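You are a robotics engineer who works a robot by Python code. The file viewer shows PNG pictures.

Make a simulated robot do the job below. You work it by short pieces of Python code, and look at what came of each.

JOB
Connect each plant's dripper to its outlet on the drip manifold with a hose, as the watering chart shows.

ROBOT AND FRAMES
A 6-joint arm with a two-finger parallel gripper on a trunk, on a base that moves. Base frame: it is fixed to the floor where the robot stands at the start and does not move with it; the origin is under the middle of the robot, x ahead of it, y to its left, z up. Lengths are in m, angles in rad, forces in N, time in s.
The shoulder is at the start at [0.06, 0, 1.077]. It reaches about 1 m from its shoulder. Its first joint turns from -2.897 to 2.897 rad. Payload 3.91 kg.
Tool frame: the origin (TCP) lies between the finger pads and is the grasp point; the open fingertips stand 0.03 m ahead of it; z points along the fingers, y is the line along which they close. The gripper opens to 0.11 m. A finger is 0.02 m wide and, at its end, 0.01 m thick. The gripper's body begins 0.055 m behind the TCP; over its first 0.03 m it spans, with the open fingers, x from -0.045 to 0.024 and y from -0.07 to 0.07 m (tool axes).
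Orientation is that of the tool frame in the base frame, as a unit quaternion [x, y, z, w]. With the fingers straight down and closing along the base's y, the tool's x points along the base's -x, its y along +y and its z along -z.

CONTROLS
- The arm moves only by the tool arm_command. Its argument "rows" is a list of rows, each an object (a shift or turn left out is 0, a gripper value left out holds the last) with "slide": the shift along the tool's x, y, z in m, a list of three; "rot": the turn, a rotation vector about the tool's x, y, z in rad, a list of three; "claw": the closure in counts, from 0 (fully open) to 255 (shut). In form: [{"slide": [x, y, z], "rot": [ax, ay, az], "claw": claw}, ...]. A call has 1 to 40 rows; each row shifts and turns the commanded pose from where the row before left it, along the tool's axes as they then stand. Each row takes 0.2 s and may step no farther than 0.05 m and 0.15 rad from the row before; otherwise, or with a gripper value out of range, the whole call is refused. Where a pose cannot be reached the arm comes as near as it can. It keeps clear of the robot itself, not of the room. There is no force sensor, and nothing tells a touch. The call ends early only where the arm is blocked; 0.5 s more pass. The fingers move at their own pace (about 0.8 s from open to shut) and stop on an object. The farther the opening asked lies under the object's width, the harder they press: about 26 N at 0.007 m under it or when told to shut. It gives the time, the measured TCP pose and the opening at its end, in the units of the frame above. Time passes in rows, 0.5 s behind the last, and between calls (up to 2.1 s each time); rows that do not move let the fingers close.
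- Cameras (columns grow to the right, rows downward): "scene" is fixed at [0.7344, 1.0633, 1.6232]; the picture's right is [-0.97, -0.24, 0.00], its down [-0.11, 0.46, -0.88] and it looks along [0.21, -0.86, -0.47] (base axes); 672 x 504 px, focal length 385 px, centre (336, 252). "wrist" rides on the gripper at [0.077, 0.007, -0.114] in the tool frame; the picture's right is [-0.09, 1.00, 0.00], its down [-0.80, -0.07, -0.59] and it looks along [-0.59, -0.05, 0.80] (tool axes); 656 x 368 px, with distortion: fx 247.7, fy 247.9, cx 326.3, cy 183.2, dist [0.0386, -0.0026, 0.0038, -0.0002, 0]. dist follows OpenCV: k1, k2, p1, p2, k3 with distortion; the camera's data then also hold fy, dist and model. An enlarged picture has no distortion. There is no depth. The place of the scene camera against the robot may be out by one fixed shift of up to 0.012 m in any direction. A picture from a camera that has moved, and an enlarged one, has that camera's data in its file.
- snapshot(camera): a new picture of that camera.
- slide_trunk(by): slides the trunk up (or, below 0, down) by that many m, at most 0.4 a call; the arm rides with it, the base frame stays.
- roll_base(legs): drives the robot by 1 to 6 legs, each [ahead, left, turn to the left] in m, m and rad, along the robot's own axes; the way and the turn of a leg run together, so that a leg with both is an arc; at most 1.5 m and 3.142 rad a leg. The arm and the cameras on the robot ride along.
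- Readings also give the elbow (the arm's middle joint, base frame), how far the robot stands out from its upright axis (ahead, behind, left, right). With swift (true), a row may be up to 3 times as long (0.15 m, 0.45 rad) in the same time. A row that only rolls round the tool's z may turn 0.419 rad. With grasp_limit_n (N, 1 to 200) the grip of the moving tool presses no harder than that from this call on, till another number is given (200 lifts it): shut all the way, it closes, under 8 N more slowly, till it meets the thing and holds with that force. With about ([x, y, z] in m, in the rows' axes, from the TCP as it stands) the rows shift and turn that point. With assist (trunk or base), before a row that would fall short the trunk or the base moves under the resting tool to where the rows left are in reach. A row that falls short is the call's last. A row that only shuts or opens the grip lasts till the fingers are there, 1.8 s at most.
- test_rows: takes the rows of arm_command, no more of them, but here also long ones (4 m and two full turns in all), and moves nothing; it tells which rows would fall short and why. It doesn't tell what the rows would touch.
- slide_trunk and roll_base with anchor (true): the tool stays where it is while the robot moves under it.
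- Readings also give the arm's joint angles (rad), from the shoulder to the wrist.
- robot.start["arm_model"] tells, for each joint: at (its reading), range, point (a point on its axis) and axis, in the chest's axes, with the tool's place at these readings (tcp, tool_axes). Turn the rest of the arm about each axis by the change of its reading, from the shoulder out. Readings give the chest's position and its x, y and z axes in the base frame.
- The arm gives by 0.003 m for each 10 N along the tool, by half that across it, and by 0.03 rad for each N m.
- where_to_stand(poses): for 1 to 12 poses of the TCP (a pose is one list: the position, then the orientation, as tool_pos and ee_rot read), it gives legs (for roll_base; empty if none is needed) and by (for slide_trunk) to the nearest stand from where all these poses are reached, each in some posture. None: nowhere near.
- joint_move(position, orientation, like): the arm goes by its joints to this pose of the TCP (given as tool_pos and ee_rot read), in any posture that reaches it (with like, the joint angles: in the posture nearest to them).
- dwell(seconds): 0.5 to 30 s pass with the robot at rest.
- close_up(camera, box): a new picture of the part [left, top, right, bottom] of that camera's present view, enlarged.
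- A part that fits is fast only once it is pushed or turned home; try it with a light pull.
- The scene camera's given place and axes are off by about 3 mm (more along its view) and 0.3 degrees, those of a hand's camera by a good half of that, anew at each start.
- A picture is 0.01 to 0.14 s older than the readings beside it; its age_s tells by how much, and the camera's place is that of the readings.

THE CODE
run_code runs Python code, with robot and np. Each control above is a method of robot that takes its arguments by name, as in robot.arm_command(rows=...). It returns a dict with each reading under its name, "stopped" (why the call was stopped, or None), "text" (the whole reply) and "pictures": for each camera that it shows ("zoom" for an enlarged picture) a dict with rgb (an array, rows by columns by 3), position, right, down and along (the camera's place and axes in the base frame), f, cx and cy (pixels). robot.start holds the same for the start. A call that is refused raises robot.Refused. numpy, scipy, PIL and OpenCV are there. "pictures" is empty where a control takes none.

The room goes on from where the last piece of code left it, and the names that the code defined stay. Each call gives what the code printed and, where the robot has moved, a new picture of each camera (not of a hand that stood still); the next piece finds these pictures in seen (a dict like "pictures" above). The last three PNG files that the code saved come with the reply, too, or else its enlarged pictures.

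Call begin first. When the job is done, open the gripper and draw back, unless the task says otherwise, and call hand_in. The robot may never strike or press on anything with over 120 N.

Request:
begin()

```text
The code runs in /workdir/runs/start0.
time_s: 0.0
tool_pos: [0.4144, 0.2758, 1.2065]
ee_rot: [0.0, 1.0, -0.001, 0.0]
finger_gap: 0.1101
joint angles: [-0.808, 0.326, 0.0, 1.354, 0.0, 1.461, 0.808]
elbow: [0.121, 0.0643, 1.5027]
trunk travel left (down, up): [-0.492, 0.048]
robot x, y, heading: [-0.001, -0.0013, -0.003]
stands out: [0.465, 0.28, 0.37, 0.28]
chest position: [0.0003, 0.0021, 1.0779]
chest axes: [[1.0, 0.0, -0.0004], [0.0, 1.0, -0.0009], [0.0004, 0.0009, 1.0]]
at 0 s; pictures: scene, wrist
```

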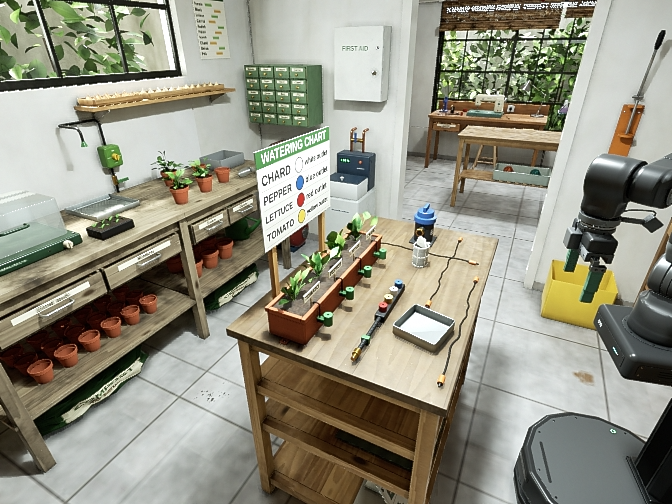

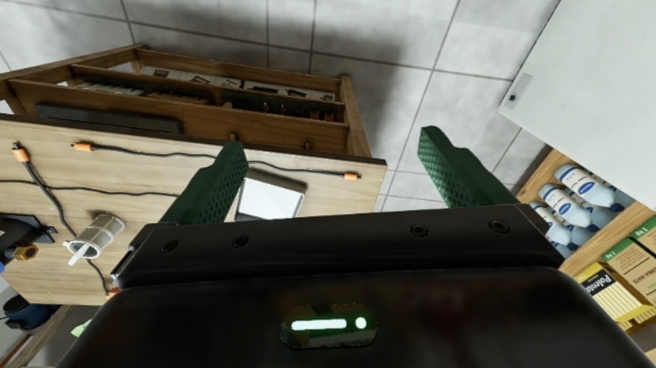

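```python
import numpy as np
from PIL import Image
print(robot.start.keys())
print(robot.start['arm_model'])
for k,v in robot.start['pictures'].items():
    print(k,{a:b for a,b in v.items() if a!='rgb'})
def save(p,name):
    Image.fromarray(np.asarray(p['rgb']).astype(np.uint8)).save(name)
r=robot.close_up(camera='scene',box=[220,120,520,420]); print(r['text']); save(r['pictures']['zoom'],'z1.png')
r=robot.close_up(camera='scene',box=[240,120,360,260]); save(r['pictures']['zoom'],'z2.png')
r=robot.close_up(camera='scene',box=[260,220,420,370]); save(r['pictures']['zoom'],'z3.png')
print({a:b for a,b in r['pictures']['zoom'].items() if a!='rgb'})
```

```text
dict_keys(['stopped', 'text', 'time_s', 'tool_pos', 'ee_rot', 'finger_gap', 'joint angles', 'elbow', 'trunk travel left (down, up)', 'robot x, y, heading', 'stands out', 'chest position', 'chest axes', 'pictures', 'arm_model'])
{'at': [-0.80739, 0.32725, 0.0, 1.35438, 0.0, 1.46014, 0.80721], 'range': [[-2.86234, 2.86234], [-1.46608, 2.05949], [0.0, 0.0], [0.03491, 2.6529], [-2.86234, 2.86234], [-2.00713, 2.00713], [-3.00197, 3.00197]], 'point': [[0.0596, -0.0008, -0.1799], [0.0595, -0.0009, 0.0001], [0.0881, 0.0289, 0.1223], [0.1222, 0.0644, 0.4235], [0.1975, 0.1431, 0.3612], [0.4128, 0.2739, 0.3343], [0.4128, 0.274, 0.2643]], 'axis': [[0.0004, 0.0009, -1.0], [-0.7225, 0.6914, 0.0003], [0.0, 0.0, 0.0], [-0.7225, 0.6914, 0.0003], [0.6872, 0.7181, -0.1096], [-0.7225, 0.6914, 0.0002], [0.0005, 0.0008, -1.0]], 'slides': [False, False, False, False, False, False, False], 'tcp': [0.4129, 0.2741, 0.1293], 'tool_axes': [[-1.0, -0.0001, -0.0005], [-0.0001, 1.0, 0.0008], [0.0005, 0.0008, -1.0]]}
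scene {'position': array([0.7344, 1.0633, 1.6232]), 'right': array([-0.9704, -0.2415,  0.    ]), 'down': array([-0.1138,  0.4575, -0.8819]), 'along': array([ 0.2129, -0.8558, -0.4714]), 'f': 385.2, 'cx': 336.0, 'cy': 252.0, 'age_s': 0.016}
wrist {'position': array([0.3367, 0.2829, 1.3201]), 'right': array([8.89e-02, 9.96e-01, 2.00e-04]), 'down': array([ 0.8003, -0.0716,  0.5952]), 'along': array([ 0.5929, -0.0528, -0.8035]), 'f': 247.7, 'cx': 326.3, 'cy': 183.2, 'fy': 247.9, 'dist': array([ 0.0386, -0.0026,  0.0038, -0.0002,  0.    ]), 'model': 'radial', 'age_s': 0.018}
1.68 times; it has an f, cx and cy of its own
{'position': array([0.7344, 1.0633, 1.6232]), 'right': array([-0.9704, -0.2415,  0.    ]), 'down': array([-0.1138,  0.4575, -0.8819]), 'along': array([ 0.2129, -0.8558, -0.4714]), 'f': 1294.3, 'cx': 322.6, 'cy': 107.5, 'age_s': 0.016}
at 0 s; pictures: z1.png, z2.png, z3.png
```

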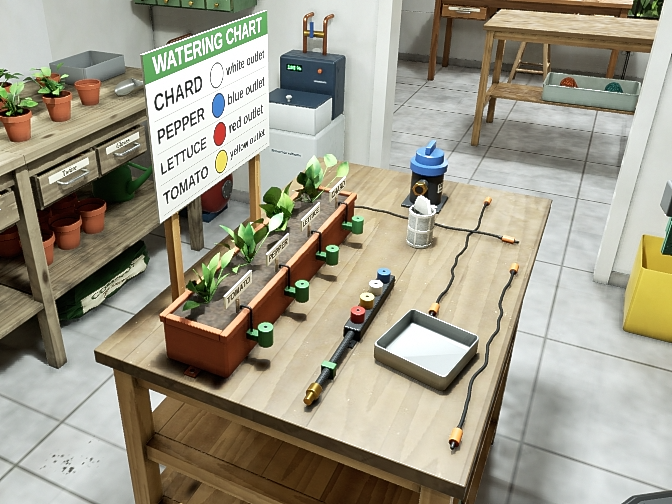

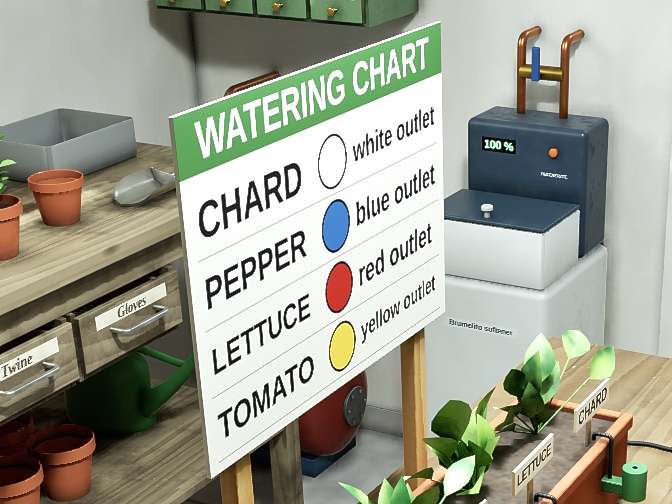

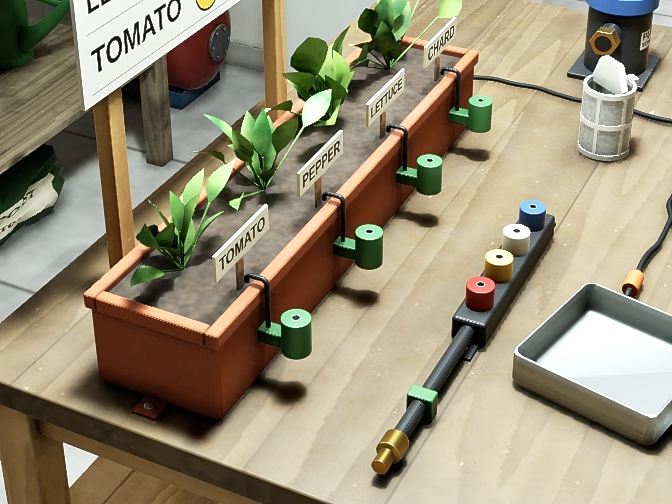

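```python
r=robot.close_up(camera='scene',box=[370,195,510,300]); save(r['pictures']['zoom'],'z1.png')
r=robot.close_up(camera='scene',box=[370,290,510,395]); save(r['pictures']['zoom'],'z2.png')
r=robot.close_up(camera='wrist',box=[0,100,400,330]); save(r['pictures']['zoom'],'z3.png')
```

```text
at 0 s; pictures: z1.png, z2.png, z3.png
```

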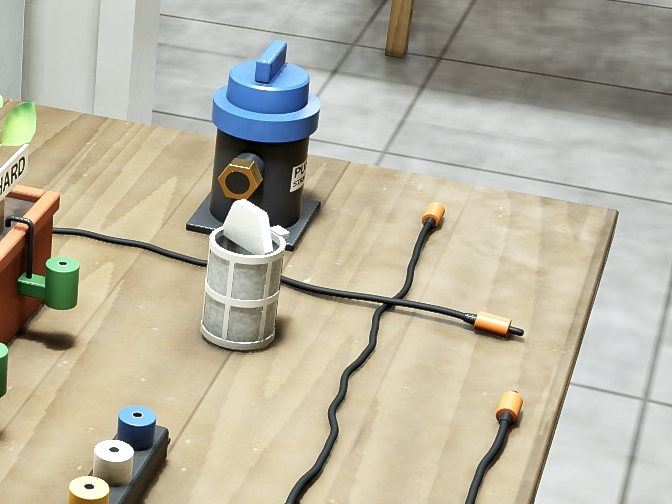

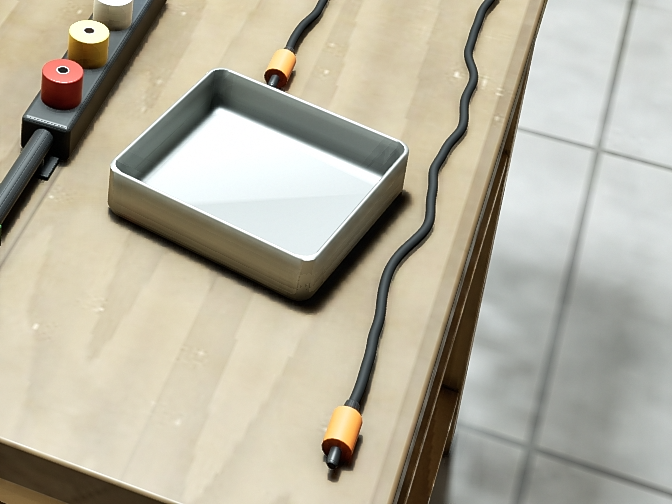

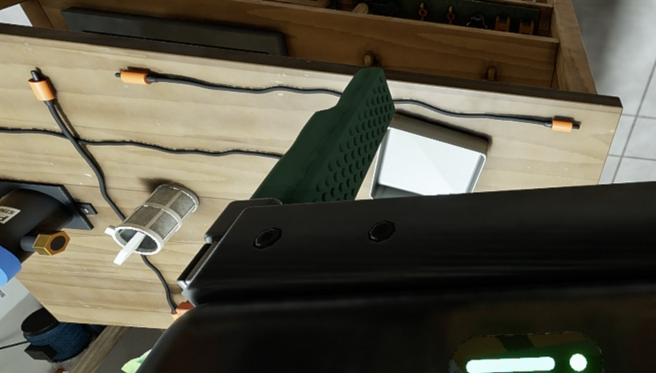

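```python
import cv2
from scipy.spatial.transform import Rotation as Rot
np.set_printoptions(precision=4,suppress=True)
def ray(p,u,v):
    if 'dist' in p and p.get('dist') is not None:
        K=np.array([[p['f'],0,p['cx']],[0,p.get('fy',p['f']),p['cy']],[0,0,1.]])
        x,y=cv2.undistortPoints(np.array([[[u,v]]],float),K,np.array(p['dist'],float))[0,0]
    else:
        x=(u-p['cx'])/p['f'];y=(v-p['cy'])/p.get('fy',p['f'])
    d=np.array(p['along'])+x*np.array(p['right'])+y*np.array(p['down'])
    return np.array(p['position'],float),d/np.linalg.norm(d)
def onz(p,u,v,z):
    o,d=ray(p,u,v); return o+d*(z-o[2])/d[2]
def tri(*obs):
    A=np.zeros((3,3));b=np.zeros(3);rs=[]
    for p,u,v in obs:
        o,d=ray(p,u,v);M=np.eye(3)-np.outer(d,d);A+=M;b+=M@o;rs.append((o,M))
    X=np.linalg.solve(A,b)
    return X,np.array([np.linalg.norm(M@(X-o)) for o,M in rs])
def proj(p,X):
    X=np.array(X,float)-p['position'];x=X@p['right'];y=X@p['down'];z=X@p['along']
    x=x/z;y=y/z
    if 'dist' in p and p.get('dist') is not None:
        k1,k2,p1,p2,k3=p['dist'];r2=x*x+y*y;s=1+k1*r2+k2*r2*r2+k3*r2**3
        x,y=x*s+2*p1*x*y+p2*(r2+2*x*x),y*s+p1*(r2+2*y*y)+2*p2*x*y
    return np.array([p['cx']+p['f']*x,p['cy']+p.get('fy',p['f'])*y])
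S0=robot.start['pictures']['scene'];W0=robot.start['pictures']['wrist']
print(tri((S0,442,380),(W0,351,176)))
print(tri((S0,476,280),(W0,82,147)))
print(tri((S0,473,261),(W0,21,154)))
print(tri((S0,448,410),(W0,387,166)))
```

```text
(array([0.6461, 0.3102, 0.8779]), array([0.0022, 0.0022]))
(array([ 0.5292, -0.2059,  0.8791]), array([0.0025, 0.0025]))
(array([ 0.5329, -0.3203,  0.8894]), array([0.0025, 0.0025]))
(array([0.6321, 0.3897, 0.8673]), array([0.0042, 0.0042]))
at 0 s; pictures: none, as the robot has not moved
```

```python
for n,(u,v,z) in dict(c1=(226,329,.872),c2=(448,410,.872),c3=(498,238,.872),c4=(380,217,.872),tray=(424,326,.9),red=(383,305,.92),blue=(398,282,.92),tom=(327,315,.94),chard=(380,251,.94),filt=(420,265,.872),pump=(424,240,.872),brass=(355,358,.88),h1a=(442,380,.88),h1b=(476,280,.88),h2a=(429,303,.88),h2b=(461,239,.88),h3a=(473,261,.88),pl1=(272,337,.872),pl2=(303,350,.872)).items():
    print(n,onz(S0,u,v,z))
r=robot.close_up(camera='scene',box=[230,330,480,504]); save(r['pictures']['zoom'],'z1.png')
r=robot.close_up(camera='scene',box=[240,200,400,320]); save(r['pictures']['zoom'],'z2.png')
```

```text
c1 [1.2763 0.2568 0.872 ]
c2 [0.6299 0.3976 0.872 ]
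c3 [ 0.4077 -0.602   0.872 ]
c4 [ 0.9502 -0.7125  0.872 ]
tray [0.6998 0.1344 0.9   ]
red [0.8279 0.0877 0.92  ]
blue [ 0.7967 -0.0552  0.92  ]
tom [0.9752 0.2029 0.94  ]
chard [ 0.8835 -0.225   0.94  ]
filt [ 0.7306 -0.2753  0.872 ]
pump [ 0.7255 -0.5023  0.872 ]
brass [0.8736 0.2912 0.88  ]
h1a [0.645  0.3145 0.88  ]
h1b [ 0.5289 -0.2001  0.88  ]
h2a [ 0.6883 -0.0152  0.88  ]
h2b [ 0.5692 -0.5347  0.88  ]
h3a [ 0.5306 -0.343   0.88  ]
pl1 [1.1281 0.2572 0.872 ]
pl2 [1.0228 0.2873 0.872 ]
at 0 s; pictures: z1.png, z2.png
```

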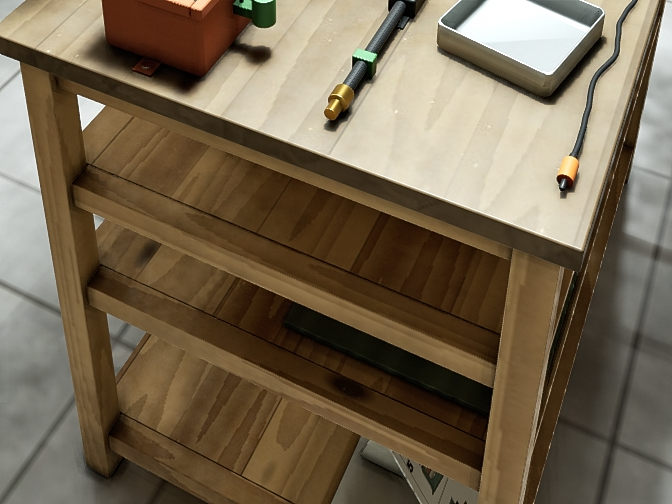

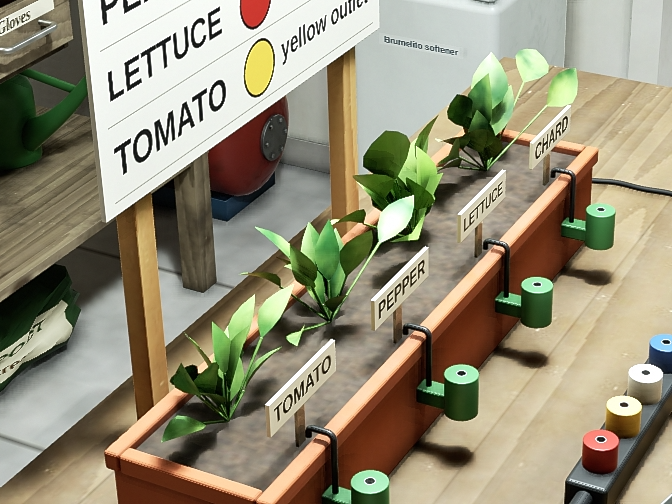

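```python
from scipy.spatial.transform import Slerp
last=robot.start
cmd={'p':np.array(last['tool_pos']),'R':Rot.from_quat(last['ee_rot'])}
def upd(r):
    global last
    last=r
    return r
def meas(): return np.array(last['tool_pos']),Rot.from_quat(last['ee_rot'])
def sync():
    cmd['p'],cmd['R']=meas()
def mkrows(p0,R0,p1,R1,step=0.04,astep=0.12,nmin=1):
    d=np.array(p1)-p0; rv=(R0.inv()*R1).as_rotvec()
    n=max(nmin,int(np.ceil(np.linalg.norm(d)/step)),int(np.ceil(np.linalg.norm(rv)/astep)))
    rows=[];R=R0
    for i in range(n):
        rows.append({'slide':R.inv().apply(d/n).tolist(),'rot':(rv/n).tolist()})
        R=R*Rot.from_rotvec(rv/n)
    return rows
def pathrows(wps,step=0.04,astep=0.12):
    p,R=cmd['p'],cmd['R'];rows=[]
    for p1,R1 in wps:
        if R1 is None:R1=R
        rows+=mkrows(p,R,p1,R1,step,astep);p,R=np.array(p1,float),R1
    return rows,p,R
def status():
    p,R=meas()
    print('t',last['time_s'],'pos',p,'err',p-cmd['p'],'aerr',(R*cmd['R'].inv()).as_rotvec(),'gap',last['finger_gap'],'\n  q',last['joint angles'],'stop',last['stopped'])
def path(wps,step=0.04,astep=0.12,claw=None,quiet=False,**kw):
    rows,p,R=pathrows(wps,step,astep)
    if claw is not None: rows[0]['claw']=int(claw)
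    for i in range(0,len(rows),40):
        r=upd(robot.arm_command(rows=rows[i:i+40],**kw))
        if r['stopped']:
            print('STOPPED',r['text']);sync();return r
    cmd['p'],cmd['R']=p,R
    if not quiet: status()
    return r
def go(p,R=None,**kw): return path([(p,R)],**kw)
def test(wps):
    rows,p,R=pathrows(wps,1.0,1.5)
    r=robot.test_rows(rows=rows);print(r['text']);return r
def ori(yaw,tilt):
    # yaw: heading (deg) of the tool's -x; tilt (deg): fingers lean toward that heading
    return Rot.from_euler('z',yaw,degrees=True)*Rot.from_euler('y',-tilt,degrees=True)*Rot.from_quat([0,1,0,0])
print(ori(0,30).as_matrix())
test([((0.62,0.0,1.27),ori(-12,0))])
r=go((0.62,0.0,1.27),ori(-12,0)); print(r['text'])
```

```text
[[-0.866  0.     0.5  ]
 [ 0.     1.     0.   ]
 [-0.5    0.    -0.866]]
every row is in reach
t 3.0 pos [ 0.6182 -0.0003  1.268 ] err [-0.0018 -0.0003 -0.002 ] aerr [0.0022 0.0018 0.0012] gap 0.1101 
  q [-0.115, 0.569, 0.0, 0.846, 0.0, 1.726, 0.323] stop None
time_s: 3.0
tool_pos: [0.6182, -0.0003, 1.268]
ee_rot: [0.104, 0.995, 0.001, -0.001]
finger_gap: 0.1101
joint angles: [-0.115, 0.569, 0.0, 0.846, 0.0, 1.726, 0.323]
elbow: [0.2493, 0.0231, 1.4672]
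joints allow a turn about the tool's z of: [2.618, -3.316]
trunk travel left (down, up): [-0.492, 0.048]
robot x, y, heading: [-0.001, -0.0013, -0.003]
stands out: [0.666, 0.28, 0.28, 0.28]
chest position: [0.001, 0.0007, 1.0776]
chest axes: [[1.0, 0.0, -0.0013], [0.0, 1.0, -0.0001], [0.0013, 0.0001, 1.0]]
at 3 s; pictures: scene, wrist
```

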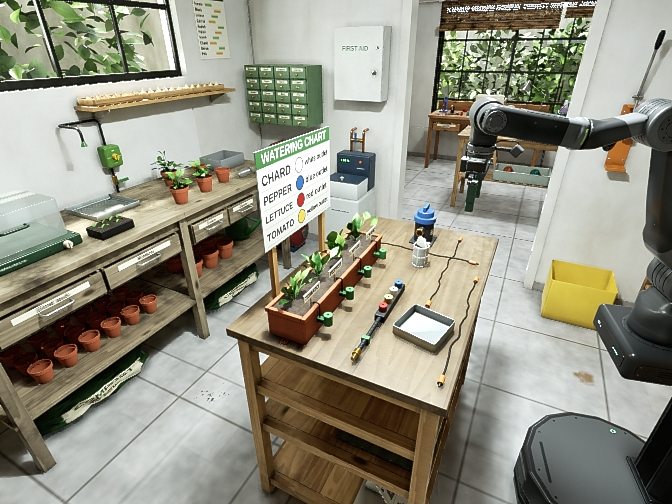

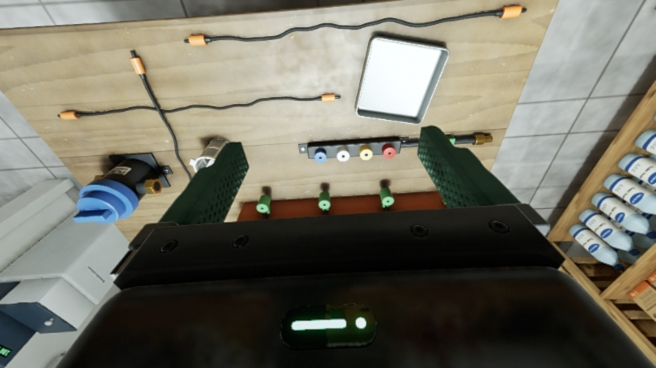

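```python
P={}
P['w1']=seen['wrist']
r=robot.close_up(camera='wrist',box=[230,120,450,240]); P['w1z']=r['pictures']['zoom']; save(P['w1z'],'z1.png')
r=go((0.72,-0.05,1.35),ori(-12,25))
```

```text
t 4.5 pos [ 0.7197 -0.049   1.3479] err [-0.0003  0.001  -0.0021] aerr [0.0049 0.002  0.0031] gap 0.1101 
  q [-0.056, 0.641, 0.0, 0.581, -0.105, 1.496, 0.248] stop None
at 4 s; pictures: scene, wrist, z1.png
```

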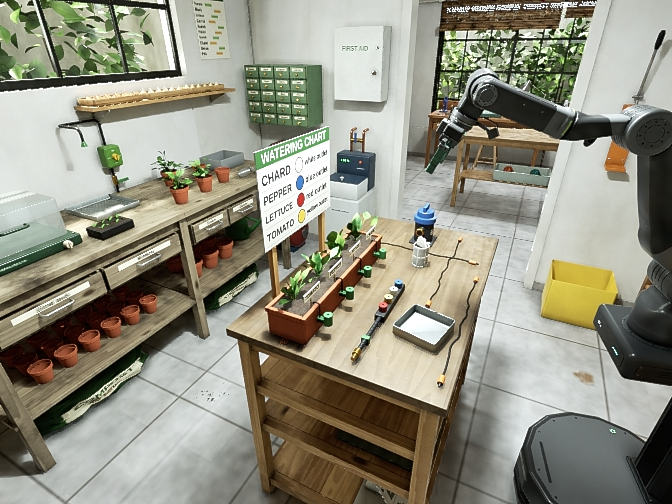

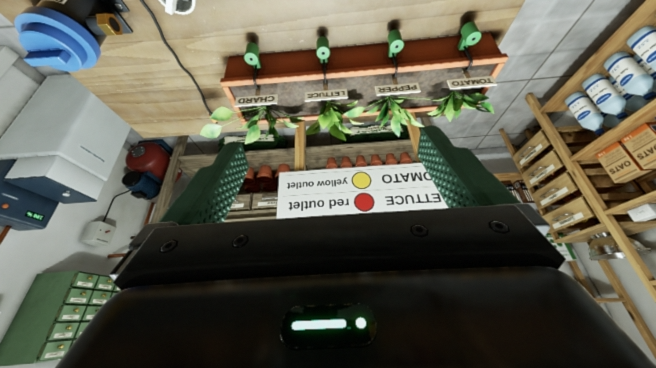

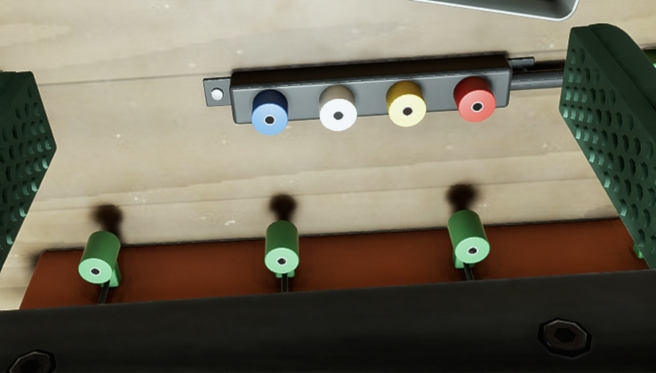

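```python
P['w2']=seen['wrist']
r=robot.close_up(camera='wrist',box=[120,0,360,160]); P['w2za']=r['pictures']['zoom']; save(P['w2za'],'z1.png')
r=robot.close_up(camera='wrist',box=[300,0,540,160]); P['w2zb']=r['pictures']['zoom']; save(P['w2zb'],'z2.png')
r=robot.close_up(camera='scene',box=[220,250,340,360]); save(r['pictures']['zoom'],'z3.png')
```

```text
at 4 s; pictures: z1.png, z2.png, z3.png
```

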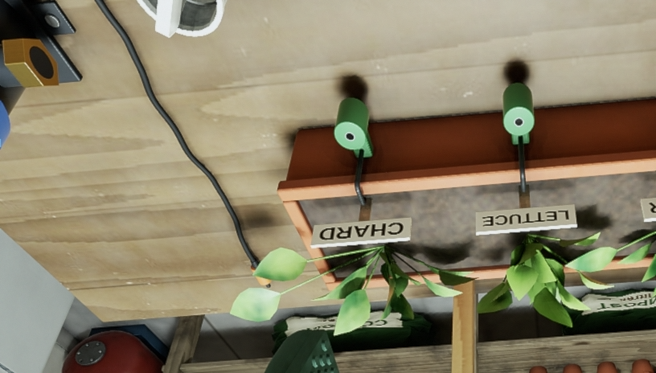

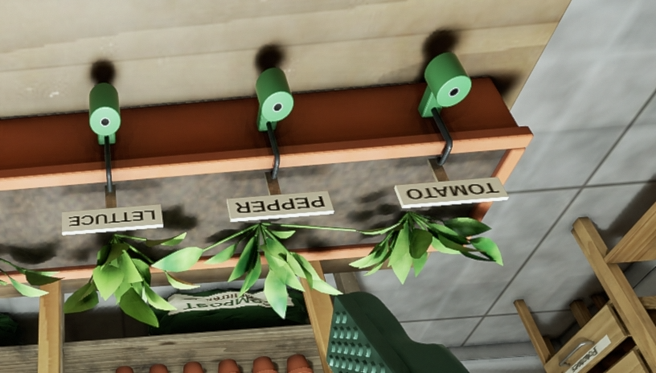

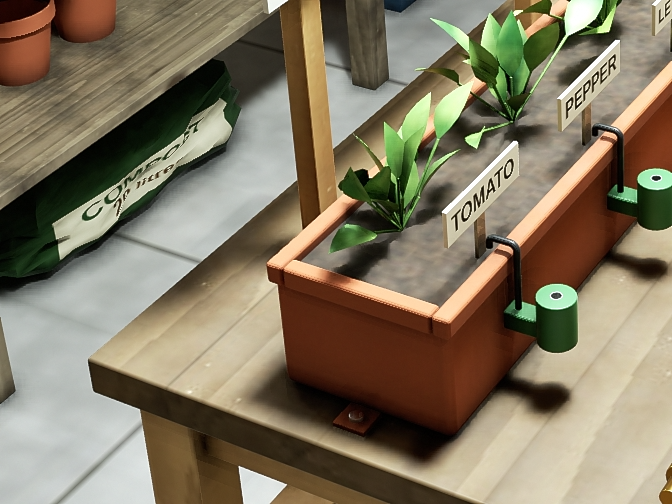

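```python
r=robot.close_up(camera='scene',box=[260,220,420,370]); P['sz']=r['pictures']['zoom']
sz=P['sz'];wz=P['w1z']
SK={}
for n,a,b in [('red',(481,286),(477,107)),('yellow',(499,259),(407,111)),('white',(516,232),(338,115)),('blue',(533,207),(269,120)),('pepper',(370,232),(472,251)),('lettuce',(430,160),(281,261)),('chard',(481,101),(94,271))]:
    X,e=tri((sz,*a),(wz,*b));SK[n]=X;print(n,X,e)
X,e=tri((sz,296,317),(P['w2zb'],454,92));SK['tomato']=X;print(X,e)
d=SK['tomato']-SK['chard'];print(np.degrees(np.arctan2(d[1],d[0])))
d=SK['red']-SK['blue'];print(np.degrees(np.arctan2(d[1],d[0])))
w=P['w1']
for n,(u,v) in dict(e1=(0,31),e2=(400,4),e3=(556,0),e4=(500,150),h1a=(512,12),h1b=(197,40),h2a=(328,97),h2b=(69,115),h3a=(138,65)).items(): print(n,onz(w,u,v,0.875))
print(onz(P['w2za'],262,280,0.88))
```

```text
red [0.8325 0.0746 0.9133] [0.0046 0.0046]
yellow [0.8216 0.026  0.9126] [0.0045 0.0045]
white [ 0.8105 -0.0223  0.9137] [0.0039 0.0039]
blue [ 0.7989 -0.0707  0.915 ] [0.0042 0.0042]
pepper [0.9429 0.0491 0.9394] [0.0043 0.0043]
lettuce [ 0.9094 -0.0956  0.9406] [0.0036 0.0036]
chard [ 0.8758 -0.2396  0.9409] [0.0038 0.0038]
[0.9767 0.1945 0.9387] [0.0033 0.0033]
76.91593382808351
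77.0016543015083
e1 [ 0.436 -0.517  0.875]
e2 [0.5869 0.134  0.875 ]
e3 [0.6583 0.3702 0.875 ]
e4 [0.9257 0.3176 0.875 ]
h1a [0.6538 0.3074 0.875 ]
h1b [ 0.535 -0.214  0.875]
h2a [ 0.6954 -0.0217  0.875 ]
h2b [ 0.5799 -0.5398  0.875 ]
h3a [ 0.5399 -0.3406  0.875 ]
[ 1.0566 -0.4823  0.88  ]
at 4 s; pictures: 019_zoom.png
```

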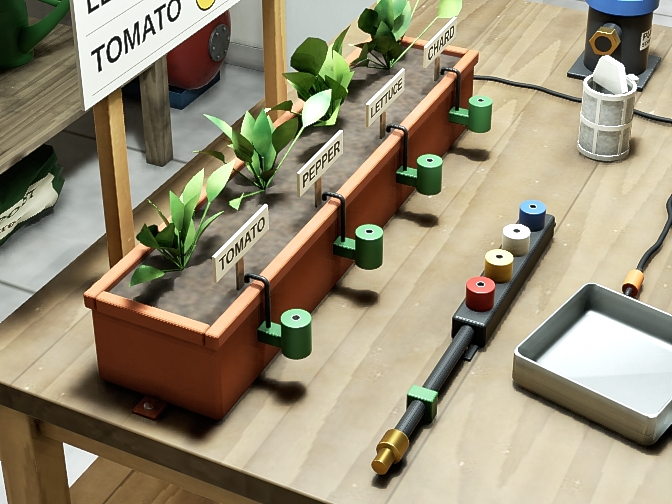

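```python
YAW=-13.0
U=np.array([np.cos(np.radians(YAW)),np.sin(np.radians(YAW)),0]);V=np.array([-U[1],U[0],0]);Z=np.array([0,0,1.])
def T(u,v,z): return u*U+v*V+z*Z
def toT(X): X=np.array(X);return np.array([X@U,X@V,X[2]])
def oT(yaw,tilt): return ori(yaw+YAW,tilt)
for k in SK: print(k,toT(SK[k]))
go(T(0.55,0.0,1.33),oT(0,10))
def base_to(u,v,hd=0,**kw):
    x,y,h=last['robot x, y, heading'];t=T(u,v,0);H=np.radians(YAW+hd)
    legs=[]
    if abs(H-h)>0.01: legs.append([0,0,float(H-h)])
    else: H=h
    d=t[:2]-np.array([x,y]);c,s=np.cos(H),np.sin(H)
    legs.append([float(c*d[0]+s*d[1]),float(-s*d[0]+c*d[1]),0])
    r=upd(robot.roll_base(legs=legs,**kw));sync()
    x,y,h=last['robot x, y, heading'];print('base',toT([x,y,0]),np.degrees(h)-YAW,r['stopped'],'tool',toT(cmd['p']))
    return r
r=base_to(0.17,-0.15);print(r['text'])
```

```text
red [0.7943 0.2599 0.9133]
yellow [0.7947 0.2102 0.9126]
white [0.7947 0.1606 0.9137]
blue [0.7944 0.1109 0.915 ]
pepper [0.9077 0.2599 0.9394]
lettuce [0.9076 0.1115 0.9406]
chard [ 0.9073 -0.0364  0.9409]
tomato [0.9079 0.4092 0.9387]
t 6.1 pos [ 0.5337 -0.126   1.3295] err [-0.0022 -0.0023 -0.0005] aerr [0.0055 0.0006 0.004 ] gap 0.1101 
  q [0.12, 0.318, 0.0, 1.033, -0.014, 1.616, 0.101] stop None
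base [ 0.1729 -0.1485  0.    ] 0.39492850712188954 None tool [ 0.7089 -0.2711  1.3299]
time_s: 8.9
tool_pos: [0.6298, -0.4236, 1.3299]
ee_rot: [0.22, 0.972, -0.017, 0.085]
finger_gap: 0.1101
joint angles: [0.12, 0.319, 0.0, 1.033, -0.014, 1.616, 0.101]
elbow: [0.2774, -0.2266, 1.502]
trunk travel left (down, up): [-0.492, 0.048]
robot x, y, heading: [0.1351, -0.1836, -0.22]
stands out: [0.571, 0.28, 0.28, 0.28]
chest position: [0.1377, -0.1831, 1.0768]
chest axes: [[0.975, -0.2221, -0.001], [0.2221, 0.975, 0.0004], [0.0009, -0.0006, 1.0]]
at 9 s; pictures: scene, wrist
```

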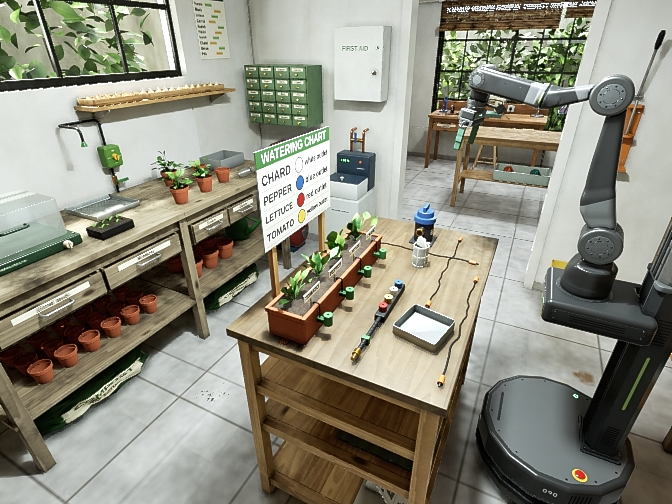

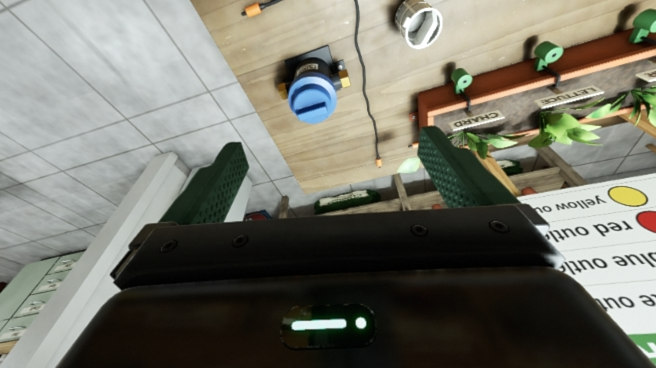

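```python
P['w3']=seen['wrist']
w=P['w3'];print(toT(onz(w,378,162,0.88)),toT(onz(w,305,193,0.872)),toT(onz(w,192,0,0.872)))
def frame(z,xhint):
    z=np.array(z,float);z/=np.linalg.norm(z);x=np.array(xhint,float);x-=z*(x@z);x/=np.linalg.norm(x)
    return Rot.from_matrix(np.c_[x,np.cross(z,x),z])
Rl=frame(T(0.7,0.0,-0.7),T(0,-1,0))
for p in [T(1.08,-0.25,1.2),T(1.05,-0.25,1.2),T(1.1,-0.25,1.15)]:
    test([(p,Rl)])
```

```text
[ 1.1286 -0.2355  0.88  ] [ 1.1965 -0.4924  0.872 ] [ 0.6431 -0.494   0.872 ]
every row is in reach
every row is in reach
every row is in reach
at 9 s; pictures: scene, wrist
```

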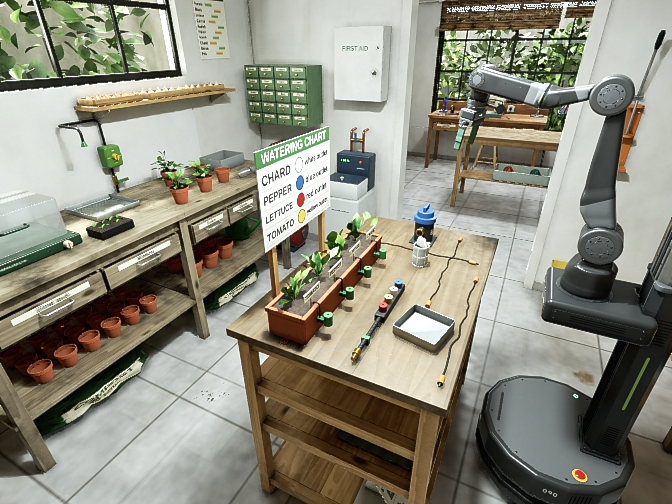

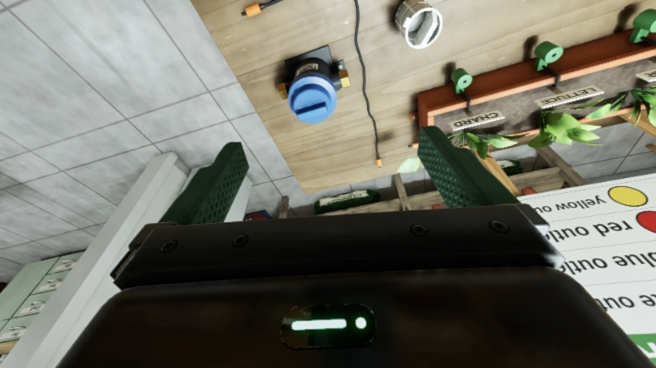

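```python
from scipy.optimize import least_squares
AM=robot.start['arm_model'];JI=[0,1,3,4,5,6]
def fk_chest(q):
    pts=[np.array(p,float) for p in AM['point']];ax=[np.array(a,float) for a in AM['axis']]
    Rr=np.eye(3);t=np.zeros(3);out=[]
    for i in range(7):
        out.append(Rr@pts[i]+t)
        if i==2: continue
        Ri=Rot.from_rotvec(ax[i]/np.linalg.norm(ax[i])*(q[i]-AM['at'][i])).as_matrix()
        t=t+Rr@(pts[i]-Ri@pts[i]);Rr=Rr@Ri
    return Rr@np.array(AM['tcp'])+t,Rr@np.array(AM['tool_axes']).T,out
def chest(base=None):
    if base is None: return np.array(last['chest position']),np.array(last['chest axes']).T
    u,v,hd,z=base
    return T(u,v,z),Rot.from_euler('z',YAW+hd,degrees=True).as_matrix()
def fk(q,base=None):
    c,A=chest(base);p,R,o=fk_chest(q);return c+A@p,Rot.from_matrix(A@R),[c+A@x for x in o]
def ik(p,R,q0=None,base=None):
    q0=np.array(last['joint angles'] if q0 is None else q0,float)
    lo=np.array([AM['range'][i][0] for i in JI]);hi=np.array([AM['range'][i][1] for i in JI])
    def f(x):
        q=q0.copy();q[JI]=x;a,b,_=fk(q,base);return np.r_[a-p,0.3*(b*R.inv()).as_rotvec()]
    s=least_squares(f,np.clip(q0[JI],lo+1e-4,hi-1e-4),bounds=(lo,hi));q=q0.copy();q[JI]=s.x
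    return q,np.linalg.norm(s.fun)
a,b,o=fk(last['joint angles']);print(a,last['tool_pos'],(b*meas()[1].inv()).as_rotvec())
Rl=frame(T(0.75,0.0,-0.66),T(0.7,-1,0.7))
print(ik(T(1.14,-0.22,1.15),Rl))
test([(T(0.9,-0.27,1.27),frame(T(0.5,0,-0.86),T(0,-1,0))),(T(1.14,-0.22,1.15),Rl)])
```

```text
[ 0.6292 -0.4251  1.3288] [0.6298, -0.4236, 1.3299] [ 0.0005 -0.0002 -0.0018]
(array([ 0.0116,  1.2303,  0.    ,  0.1506,  0.0073,  0.9112, -2.3613]), np.float64(1.83807219773245e-07))
every row is in reach
at 9 s; pictures: scene, wrist
```

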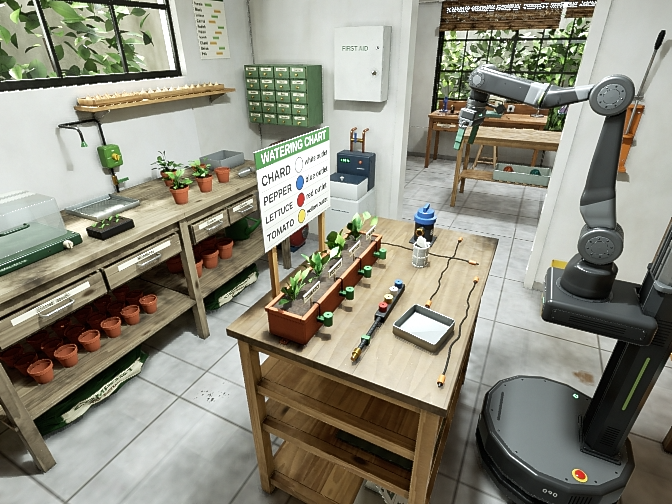

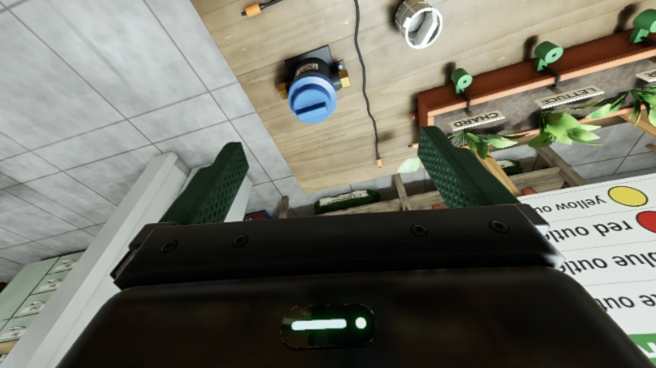

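```python
r=path([(T(0.9,-0.27,1.27),frame(T(0.5,0,-0.86),T(0,-1,0))),(T(1.12,-0.25,1.16),Rl)])
```

```text
t 14.2 pos [ 1.0343 -0.4944  1.1583] err [-0.0008  0.0011 -0.0017] aerr [-0.0049  0.0021 -0.0016] gap 0.1101 
  q [0.052, 1.14, 0.0, 0.302, 0.047, 0.85, -2.417] stop None
at 14 s; pictures: scene, wrist
```

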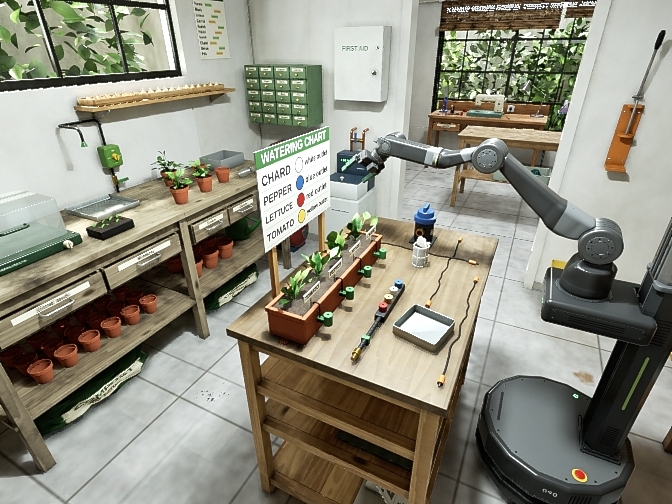

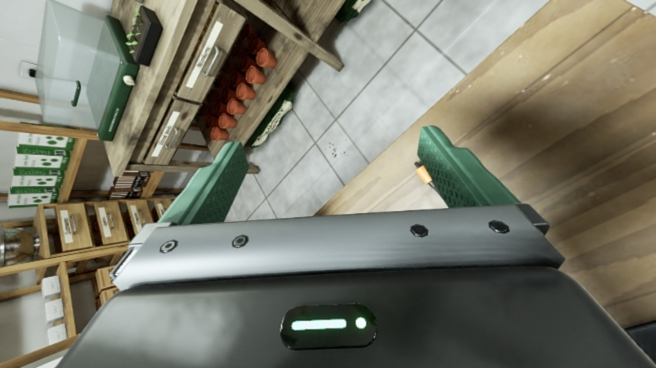

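```python
W=seen['wrist']
p,R=meas()
CAMP=R.inv().apply(W['position']-p);CAMR=R.inv().as_matrix()@np.c_[W['right'],W['down'],W['along']]
print(CAMP,CAMR)
def wcam(p,R):
    M=R.as_matrix()@CAMR
    return dict(position=p+R.apply(CAMP),right=M[:,0],down=M[:,1],along=M[:,2],f=247.7,fy=247.9,cx=326.3,cy=183.2,dist=W0['dist'])
for z,xh,p in [((0.6,0.5,-0.6),(0.3,-1,0),(1.12,-0.17,1.16)),((0.55,0.55,-0.6),(0.5,-1,0),(1.12,-0.17,1.14)),((0.55,0.55,-0.6),(0.5,-1,0),(1.09,-0.17,1.14))]:
    Rl=frame(T(*z),T(*xh));c=wcam(T(*p),Rl)
    print(ik(T(*p),Rl),toT(c['position']),[proj(c,T(1.15,v,0.875)) for v in (-0.1,0.1,0.3,0.45)])
```

```text
[ 0.0789  0.0048 -0.1152] [[-0.0866 -0.8007 -0.5928]
 [ 0.9963 -0.0677 -0.054 ]
 [ 0.0031 -0.5954  0.8035]]
(array([ 0.0987,  1.2393,  0.    ,  0.0349,  0.6461,  1.1957, -2.132 ]), np.float64(0.00576219803812142)) [ 1.0865 -0.2958  1.2107] [array([482.872 ,  47.9408]), array([411.3589, 139.0674]), array([379.9025, 179.5642]), array([365.7637, 197.8595])]
(array([ 0.1133,  1.2635,  0.    ,  0.0349,  0.7065,  1.2316, -2.2843]), np.float64(0.011277727519523346)) [ 1.1006 -0.2973  1.1941] [array([468.6921,  58.0675]), array([391.7162, 138.0751]), array([357.9947, 173.3315]), array([342.8686, 189.1908])]
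(array([ 0.1213,  1.1789,  0.    ,  0.1938,  0.7298,  1.2012, -2.3431]), np.float64(7.2091581638990945e-09)) [ 1.0706 -0.2973  1.1941] [array([451.8157,  40.2965]), array([381.9201, 126.5761]), array([351.0827, 164.8021]), array([337.2054, 182.0389])]
at 14 s; pictures: none, as the robot has not moved
```

```python
Rl=frame(T(0.6,0.55,-0.55),T(0.5,-1,0))
print(ik(T(1.1,-0.2,1.17),Rl))
r=go(T(1.1,-0.2,1.17),Rl)
r=robot.close_up(camera='wrist',box=[260,20,540,220]); save(r['pictures']['zoom'],'z1.png')
```

```text
(array([ 0.1628,  1.202 ,  0.    ,  0.0901,  0.7631,  1.2226, -2.3446]), np.float64(1.5362122555130406e-07))
t 16.7 pos [ 1.0269 -0.4443  1.1693] err [ 0.0001 -0.002  -0.0007] aerr [-0.0026  0.0027  0.0002] gap 0.1101 
  q [0.166, 1.208, 0.0, 0.079, 0.759, 1.23, -2.34] stop None
at 17 s; pictures: scene, wrist, z1.png
```

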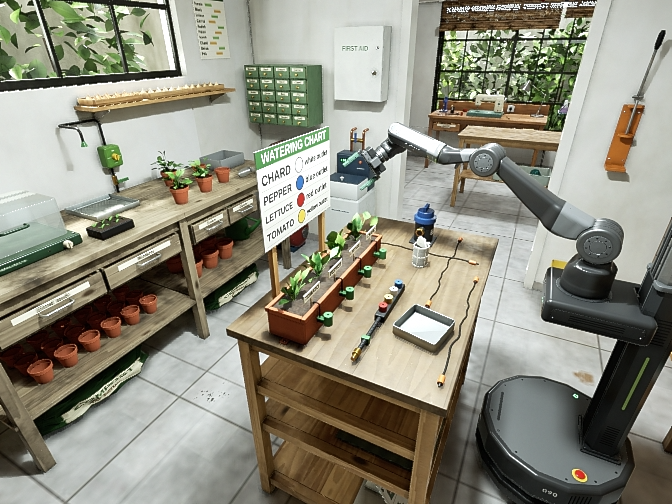

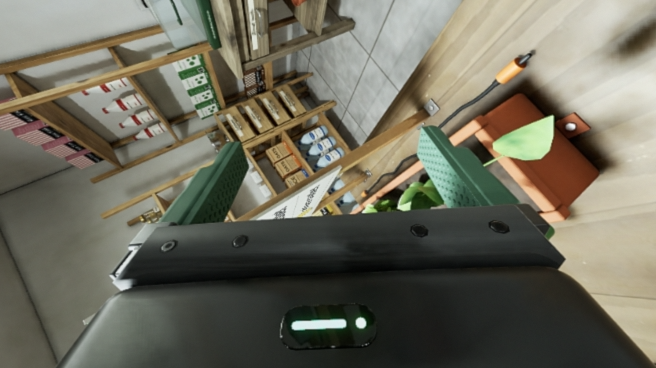

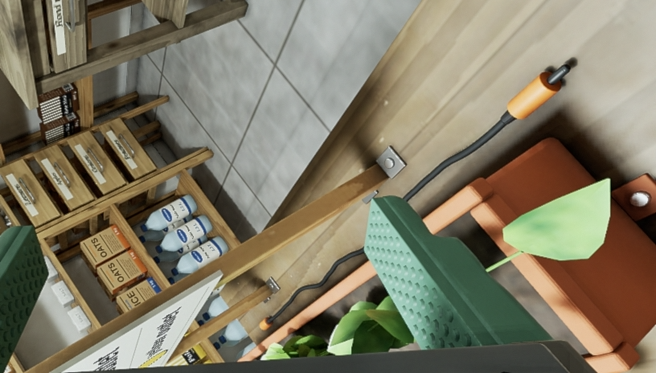

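```python
P['w4']=seen['wrist'];P['w4z']=r['pictures']['zoom'];w=P['w4z']
for n,(a,b,z) in dict(collar=(533,97,.881),tip=(567,68,.881),far=(264,324,.881),post1=(390,162,.874),post2=(271,286,.874),h=(420,185,.876),h2=(335,263,.876),plb=(553,140,.872),plrim=(478,180,.965),edge=(417,0,.872),edge2=(268,222,.872),bolt=(641,199,.876)).items(): print(n,toT(onz(w,a,b,z)))
r=robot.close_up(camera='wrist',box=[470,30,580,110]); P['w4zz']=r['pictures']['zoom']; save(r['pictures']['zoom'],'z1.png')
r=robot.close_up(camera='wrist',box=[330,130,440,215]); save(r['pictures']['zoom'],'z2.png')
for n,(a,b) in dict(tl=(254,152),bl=(265,252),tr=(329,126),br=(329,208)).items():
    o,d=ray(S0,a,b);t=(1.16-o@U)/(d@U);print(n,toT(o+t*d))
```

```text
collar [ 1.1053 -0.136   0.881 ]
tip [ 1.1054 -0.1592  0.881 ]
far [1.1065 0.3812 0.881 ]
post1 [ 1.1442 -0.014   0.874 ]
post2 [1.1439 0.2974 0.874 ]
h [ 1.1109 -0.0243  0.876 ]
h2 [1.1074 0.1362 0.876 ]
plb [ 1.0762 -0.1222  0.872 ]
plrim [ 1.0818 -0.1353  0.965 ]
edge [ 1.2117 -0.1192  0.872 ]
edge2 [1.2081 0.2019 0.872 ]
bolt [ 1.017 -0.138  0.876]
tl [1.16   0.3552 1.3663]
bl [1.16   0.3503 1.0521]
tr [ 1.16   -0.0858  1.3659]
br [ 1.16   -0.08    1.0481]
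at 17 s; pictures: z1.png, z2.png
```

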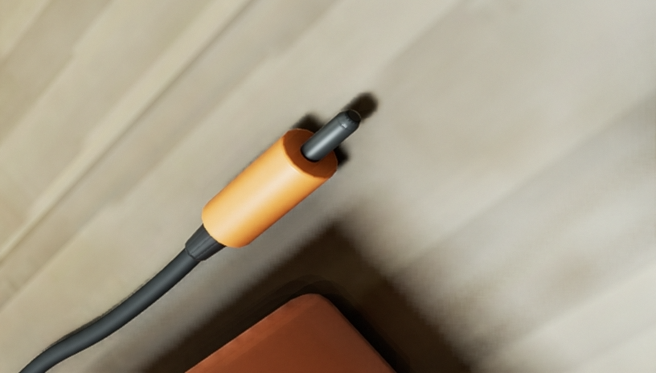

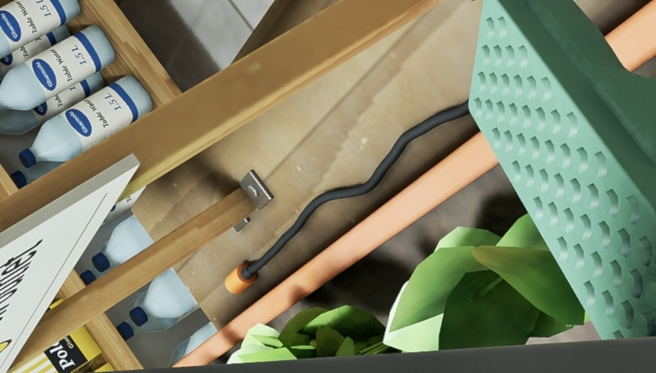

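```python
r=path([(T(0.9,-0.27,1.27),frame(T(0.5,0,-0.86),T(0,-1,0))),(T(0.7,-0.17,1.25),oT(0,0))])
W=robot.snapshot(camera='wrist')['pictures']['wrist'];P['w5']=W
save(W,'z1.png')
r=base_to(0.17,0.12)
```

```text
t 21.8 pos [ 0.6426 -0.3234  1.2482] err [-0.0012 -0.0003 -0.0018] aerr [ 0.      0.     -0.0037] gap 0.1101 
  q [-0.087, 0.347, 0.0, 1.21, 0.0, 1.585, 0.093] stop None
base [0.1732 0.1306 0.    ] -0.5218039650874271 None tool [0.6975 0.1039 1.2486]
at 24 s; pictures: scene, wrist, z1.png
```

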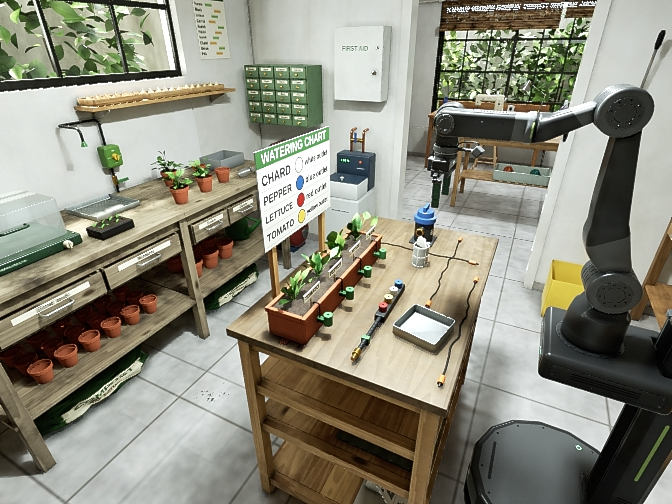

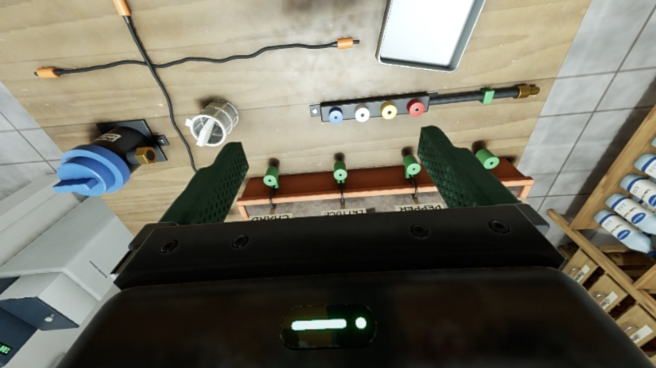

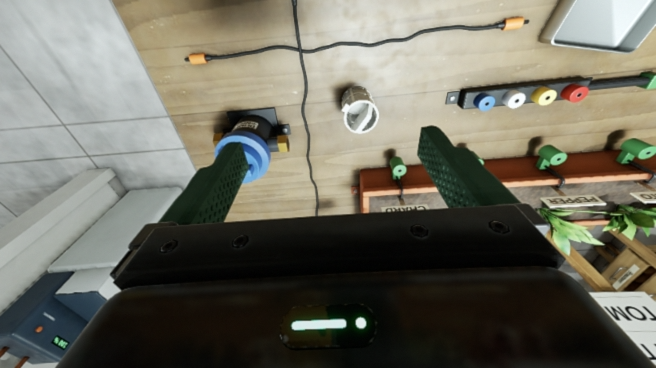

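```python
def zoom(cam,X,half=None,pic=None):
    if cam=='wrist':
        c=pic or wcam(*meas());Wd,Hd=656,368;hw=half or 55;hh=hw*368/656
    else:
        c=S0;Wd,Hd=672,504;hw=half or 56;hh=hw*.75
    u,v=proj(c,X)
    u=np.clip(u,hw,Wd-hw);v=np.clip(v,hh,Hd-hh)
    return robot.close_up(camera=cam,box=[int(round(u-hw)),int(round(v-hh)),int(round(u+hw)),int(round(v+hh))])['pictures']['zoom']
def visible(c,X):
    if (X-c['position'])@c['along']<0.03: return False
    u,v=proj(c,X)
    if not(20<u<636 and 12<v<195): return False
    if v>115 and not(260<u<405): return False
    return True
def findhole(p,X,rs=0.008):
    u,v=proj(p,X);dist=np.linalg.norm(X-p['position']);s=p['f']/dist
    g=np.asarray(p['rgb']).astype(np.float32).max(2)
    g=cv2.GaussianBlur(g,(0,0),max(0.6,s*0.0003))
    yy,xx=np.mgrid[:g.shape[0],:g.shape[1]]
    gs=cv2.GaussianBlur(g,(0,0),s*0.0012)
    m=(xx-u)**2+(yy-v)**2<(rs*s)**2
    if not m.any(): return None
    # dark centre with bright surround
    sc=cv2.GaussianBlur(g,(0,0),s*0.004)-gs
    i=np.argmax(np.where(m,sc,-1e9));y0,x0=np.unravel_index(i,g.shape)
    loc=(xx-x0)**2+(yy-y0)**2<(0.007*s)**2
    th=(g[y0,x0]+np.percentile(g[loc],75))/2
    n,lab=cv2.connectedComponents(((g<th)&loc).astype(np.uint8))
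    b=lab==lab[y0,x0]
    pts=np.c_[xx[b],yy[b]];ev=np.linalg.eigvalsh(np.cov(pts.T))
    return pts.mean(0)+0.5,4*np.sqrt(ev)/s
def crop(p,uv,h=60,scale=1):
    im=Image.fromarray(np.asarray(p['rgb']).astype(np.uint8)).crop((int(uv[0])-h,int(uv[1])-h,int(uv[0])+h,int(uv[1])+h))
    a=np.array(im);cv2.drawMarker(a,(h,h),(255,0,255),cv2.MARKER_CROSS,8,1)
    return a
def sheet(ims,name,cols=8):
    h,w=ims[0].shape[:2];rows=(len(ims)+cols-1)//cols
    S=np.zeros((rows*h,cols*w,3),np.uint8)
    for i,a in enumerate(ims): S[i//cols*h:i//cols*h+h,i%cols*w:i%cols*w+w]=a
    Image.fromarray(S).save(name)
OBS=[];ims=[];CAL=[]
def survey(names=None):
    p,R=meas();c=wcam(p,R)
    for n in (names or SK):
        if visible(c,SK[n]):
            z=zoom('wrist',SK[n]);h=findhole(z,SK[n])
            if h is None: continue
            OBS.append((n,{k:z[k] for k in z if k!='rgb'},h[0],p,R,cmd['p'].copy()));ims.append(crop(z,h[0]))
            print(n,h[0]-proj(z,SK[n]),h[1])
            CAL.append((R.inv().apply(z['position']-p),p-cmd['p'],R.inv().as_matrix()@np.c_[z['right'],z['down'],z['along']]))
for (u,v,z,yw,tl) in [(0.80,0.0,1.09,0,0),(0.80,0.18,1.09,0,0),(0.8,0.35,1.09,0,0),(0.72,0.3,1.06,0,30),(0.72,0.1,1.06,0,30)]:
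    go(T(u,v,z),oT(yw,tl));survey()
sheet(ims,'z1.png')
for c in CAL[::3]: print(c[0],c[1])
```

```text
t 25.9 pos [ 0.78   -0.1815  1.091 ] err [ 0.0005 -0.0015  0.001 ] aerr [0.0042 0.0015 0.0025] gap 0.1101 
  q [0.113, 0.71, 0.0, 1.114, 0.002, 1.318, -0.119] stop None
red [-2.8354 32.3869] [0.0081 0.01  ]
yellow [ 0.1884 32.9216] [0.008  0.0101]
white [-5.0019 34.1013] [0.0076 0.0103]
blue [-5.6688 35.5198] [0.0073 0.0093]
chard [-2.4792 26.3826] [0.0053 0.0067]
t 27.3 pos [ 0.8221 -0.0042  1.0912] err [0.0021 0.0004 0.0012] aerr [-0.0018  0.0022  0.0025] gap 0.1101 
  q [-0.204, 0.686, 0.0, 1.157, 0.0, 1.3, 0.199] stop None
red [-2.6897 34.6643] [0.0074 0.0088]
yellow [ 0.1762 34.2706] [0.0078 0.0085]
white [ 2.7812 34.0602] [0.0077 0.008 ]
blue [ 7.5077 34.4115] [0.0071 0.0082]
pepper [-2.0441 25.0855] [0.0054 0.007 ]
lettuce [ 6.4547 22.7471] [0.0052 0.0069]
t 28.8 pos [0.8574 0.1597 1.0909] err [-0.0008 -0.0014  0.0009] aerr [-0.0018  0.0022  0.0025] gap 0.1101 
  q [-0.48, 0.766, 0.0, 1.018, 0.0, 1.36, 0.475] stop None
red [ 7.567  38.1853] [0.007  0.0085]
yellow [ 6.8101 37.2352] [0.0071 0.0093]
white [10.8491 35.8073] [0.0071 0.0103]
blue [16.8479 34.918 ] [0.0072 0.0102]
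pepper [ 9.0928 30.6591] [0.0053 0.0071]
tomato [ 3.5258 31.8831] [0.0056 0.0072]
t 30.4 pos [0.7699 0.1302 1.0605] err [ 0.0009 -0.0001  0.0005] aerr [0.0007 0.0023 0.0008] gap 0.1101 
  q [-0.548, 0.475, 0.0, 1.805, -0.597, 0.478, 1.026] stop None
red [11.4389 12.2317] [0.0055 0.0075]
yellow [14.2772 14.3153] [0.0054 0.0083]
white [18.4675  9.5883] [0.0052 0.0093]
blue [26.4854  6.2538] [0.005  0.0105]
pepper [10.1844  3.1114] [0.0031 0.0067]
t 32.1 pos [ 0.7231 -0.0667  1.0617] err [-0.0009 -0.0022  0.0017] aerr [0.0026 0.0021 0.0013] gap 0.1101 
  q [-0.086, 0.4, 0.0, 1.826, -0.103, 0.398, 0.168] stop None
red [-15.8623  10.8324] [0.0054 0.0108]
yellow [-10.0861  12.4414] [0.0055 0.0093]
white [-8.2349  7.9579] [0.0056 0.0082]
blue [-4.0531  4.5047] [0.0056 0.0074]
lettuce [-4.135  -3.7878] [0.0031 0.0066]
[ 0.0774  0.0066 -0.1149] [ 0.0005 -0.0015  0.001 ]
[ 0.0774  0.0066 -0.1149] [ 0.0005 -0.0015  0.001 ]
[ 0.0764  0.0047 -0.1136] [0.0021 0.0004 0.0012]
[ 0.0764  0.0047 -0.1136] [0.0021 0.0004 0.0012]
[ 0.0764  0.0066 -0.1165] [-0.0008 -0.0014  0.0009]
[ 0.0764  0.0066 -0.1165] [-0.0008 -0.0014  0.0009]
[ 0.0793  0.0068 -0.1142] [ 0.0009 -0.0001  0.0005]
[ 0.0793  0.0068 -0.1142] [ 0.0009 -0.0001  0.0005]
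[ 0.0778  0.0054 -0.1126] [-0.0009 -0.0022  0.0017]
at 32 s; pictures: scene, wrist, z1.png
```

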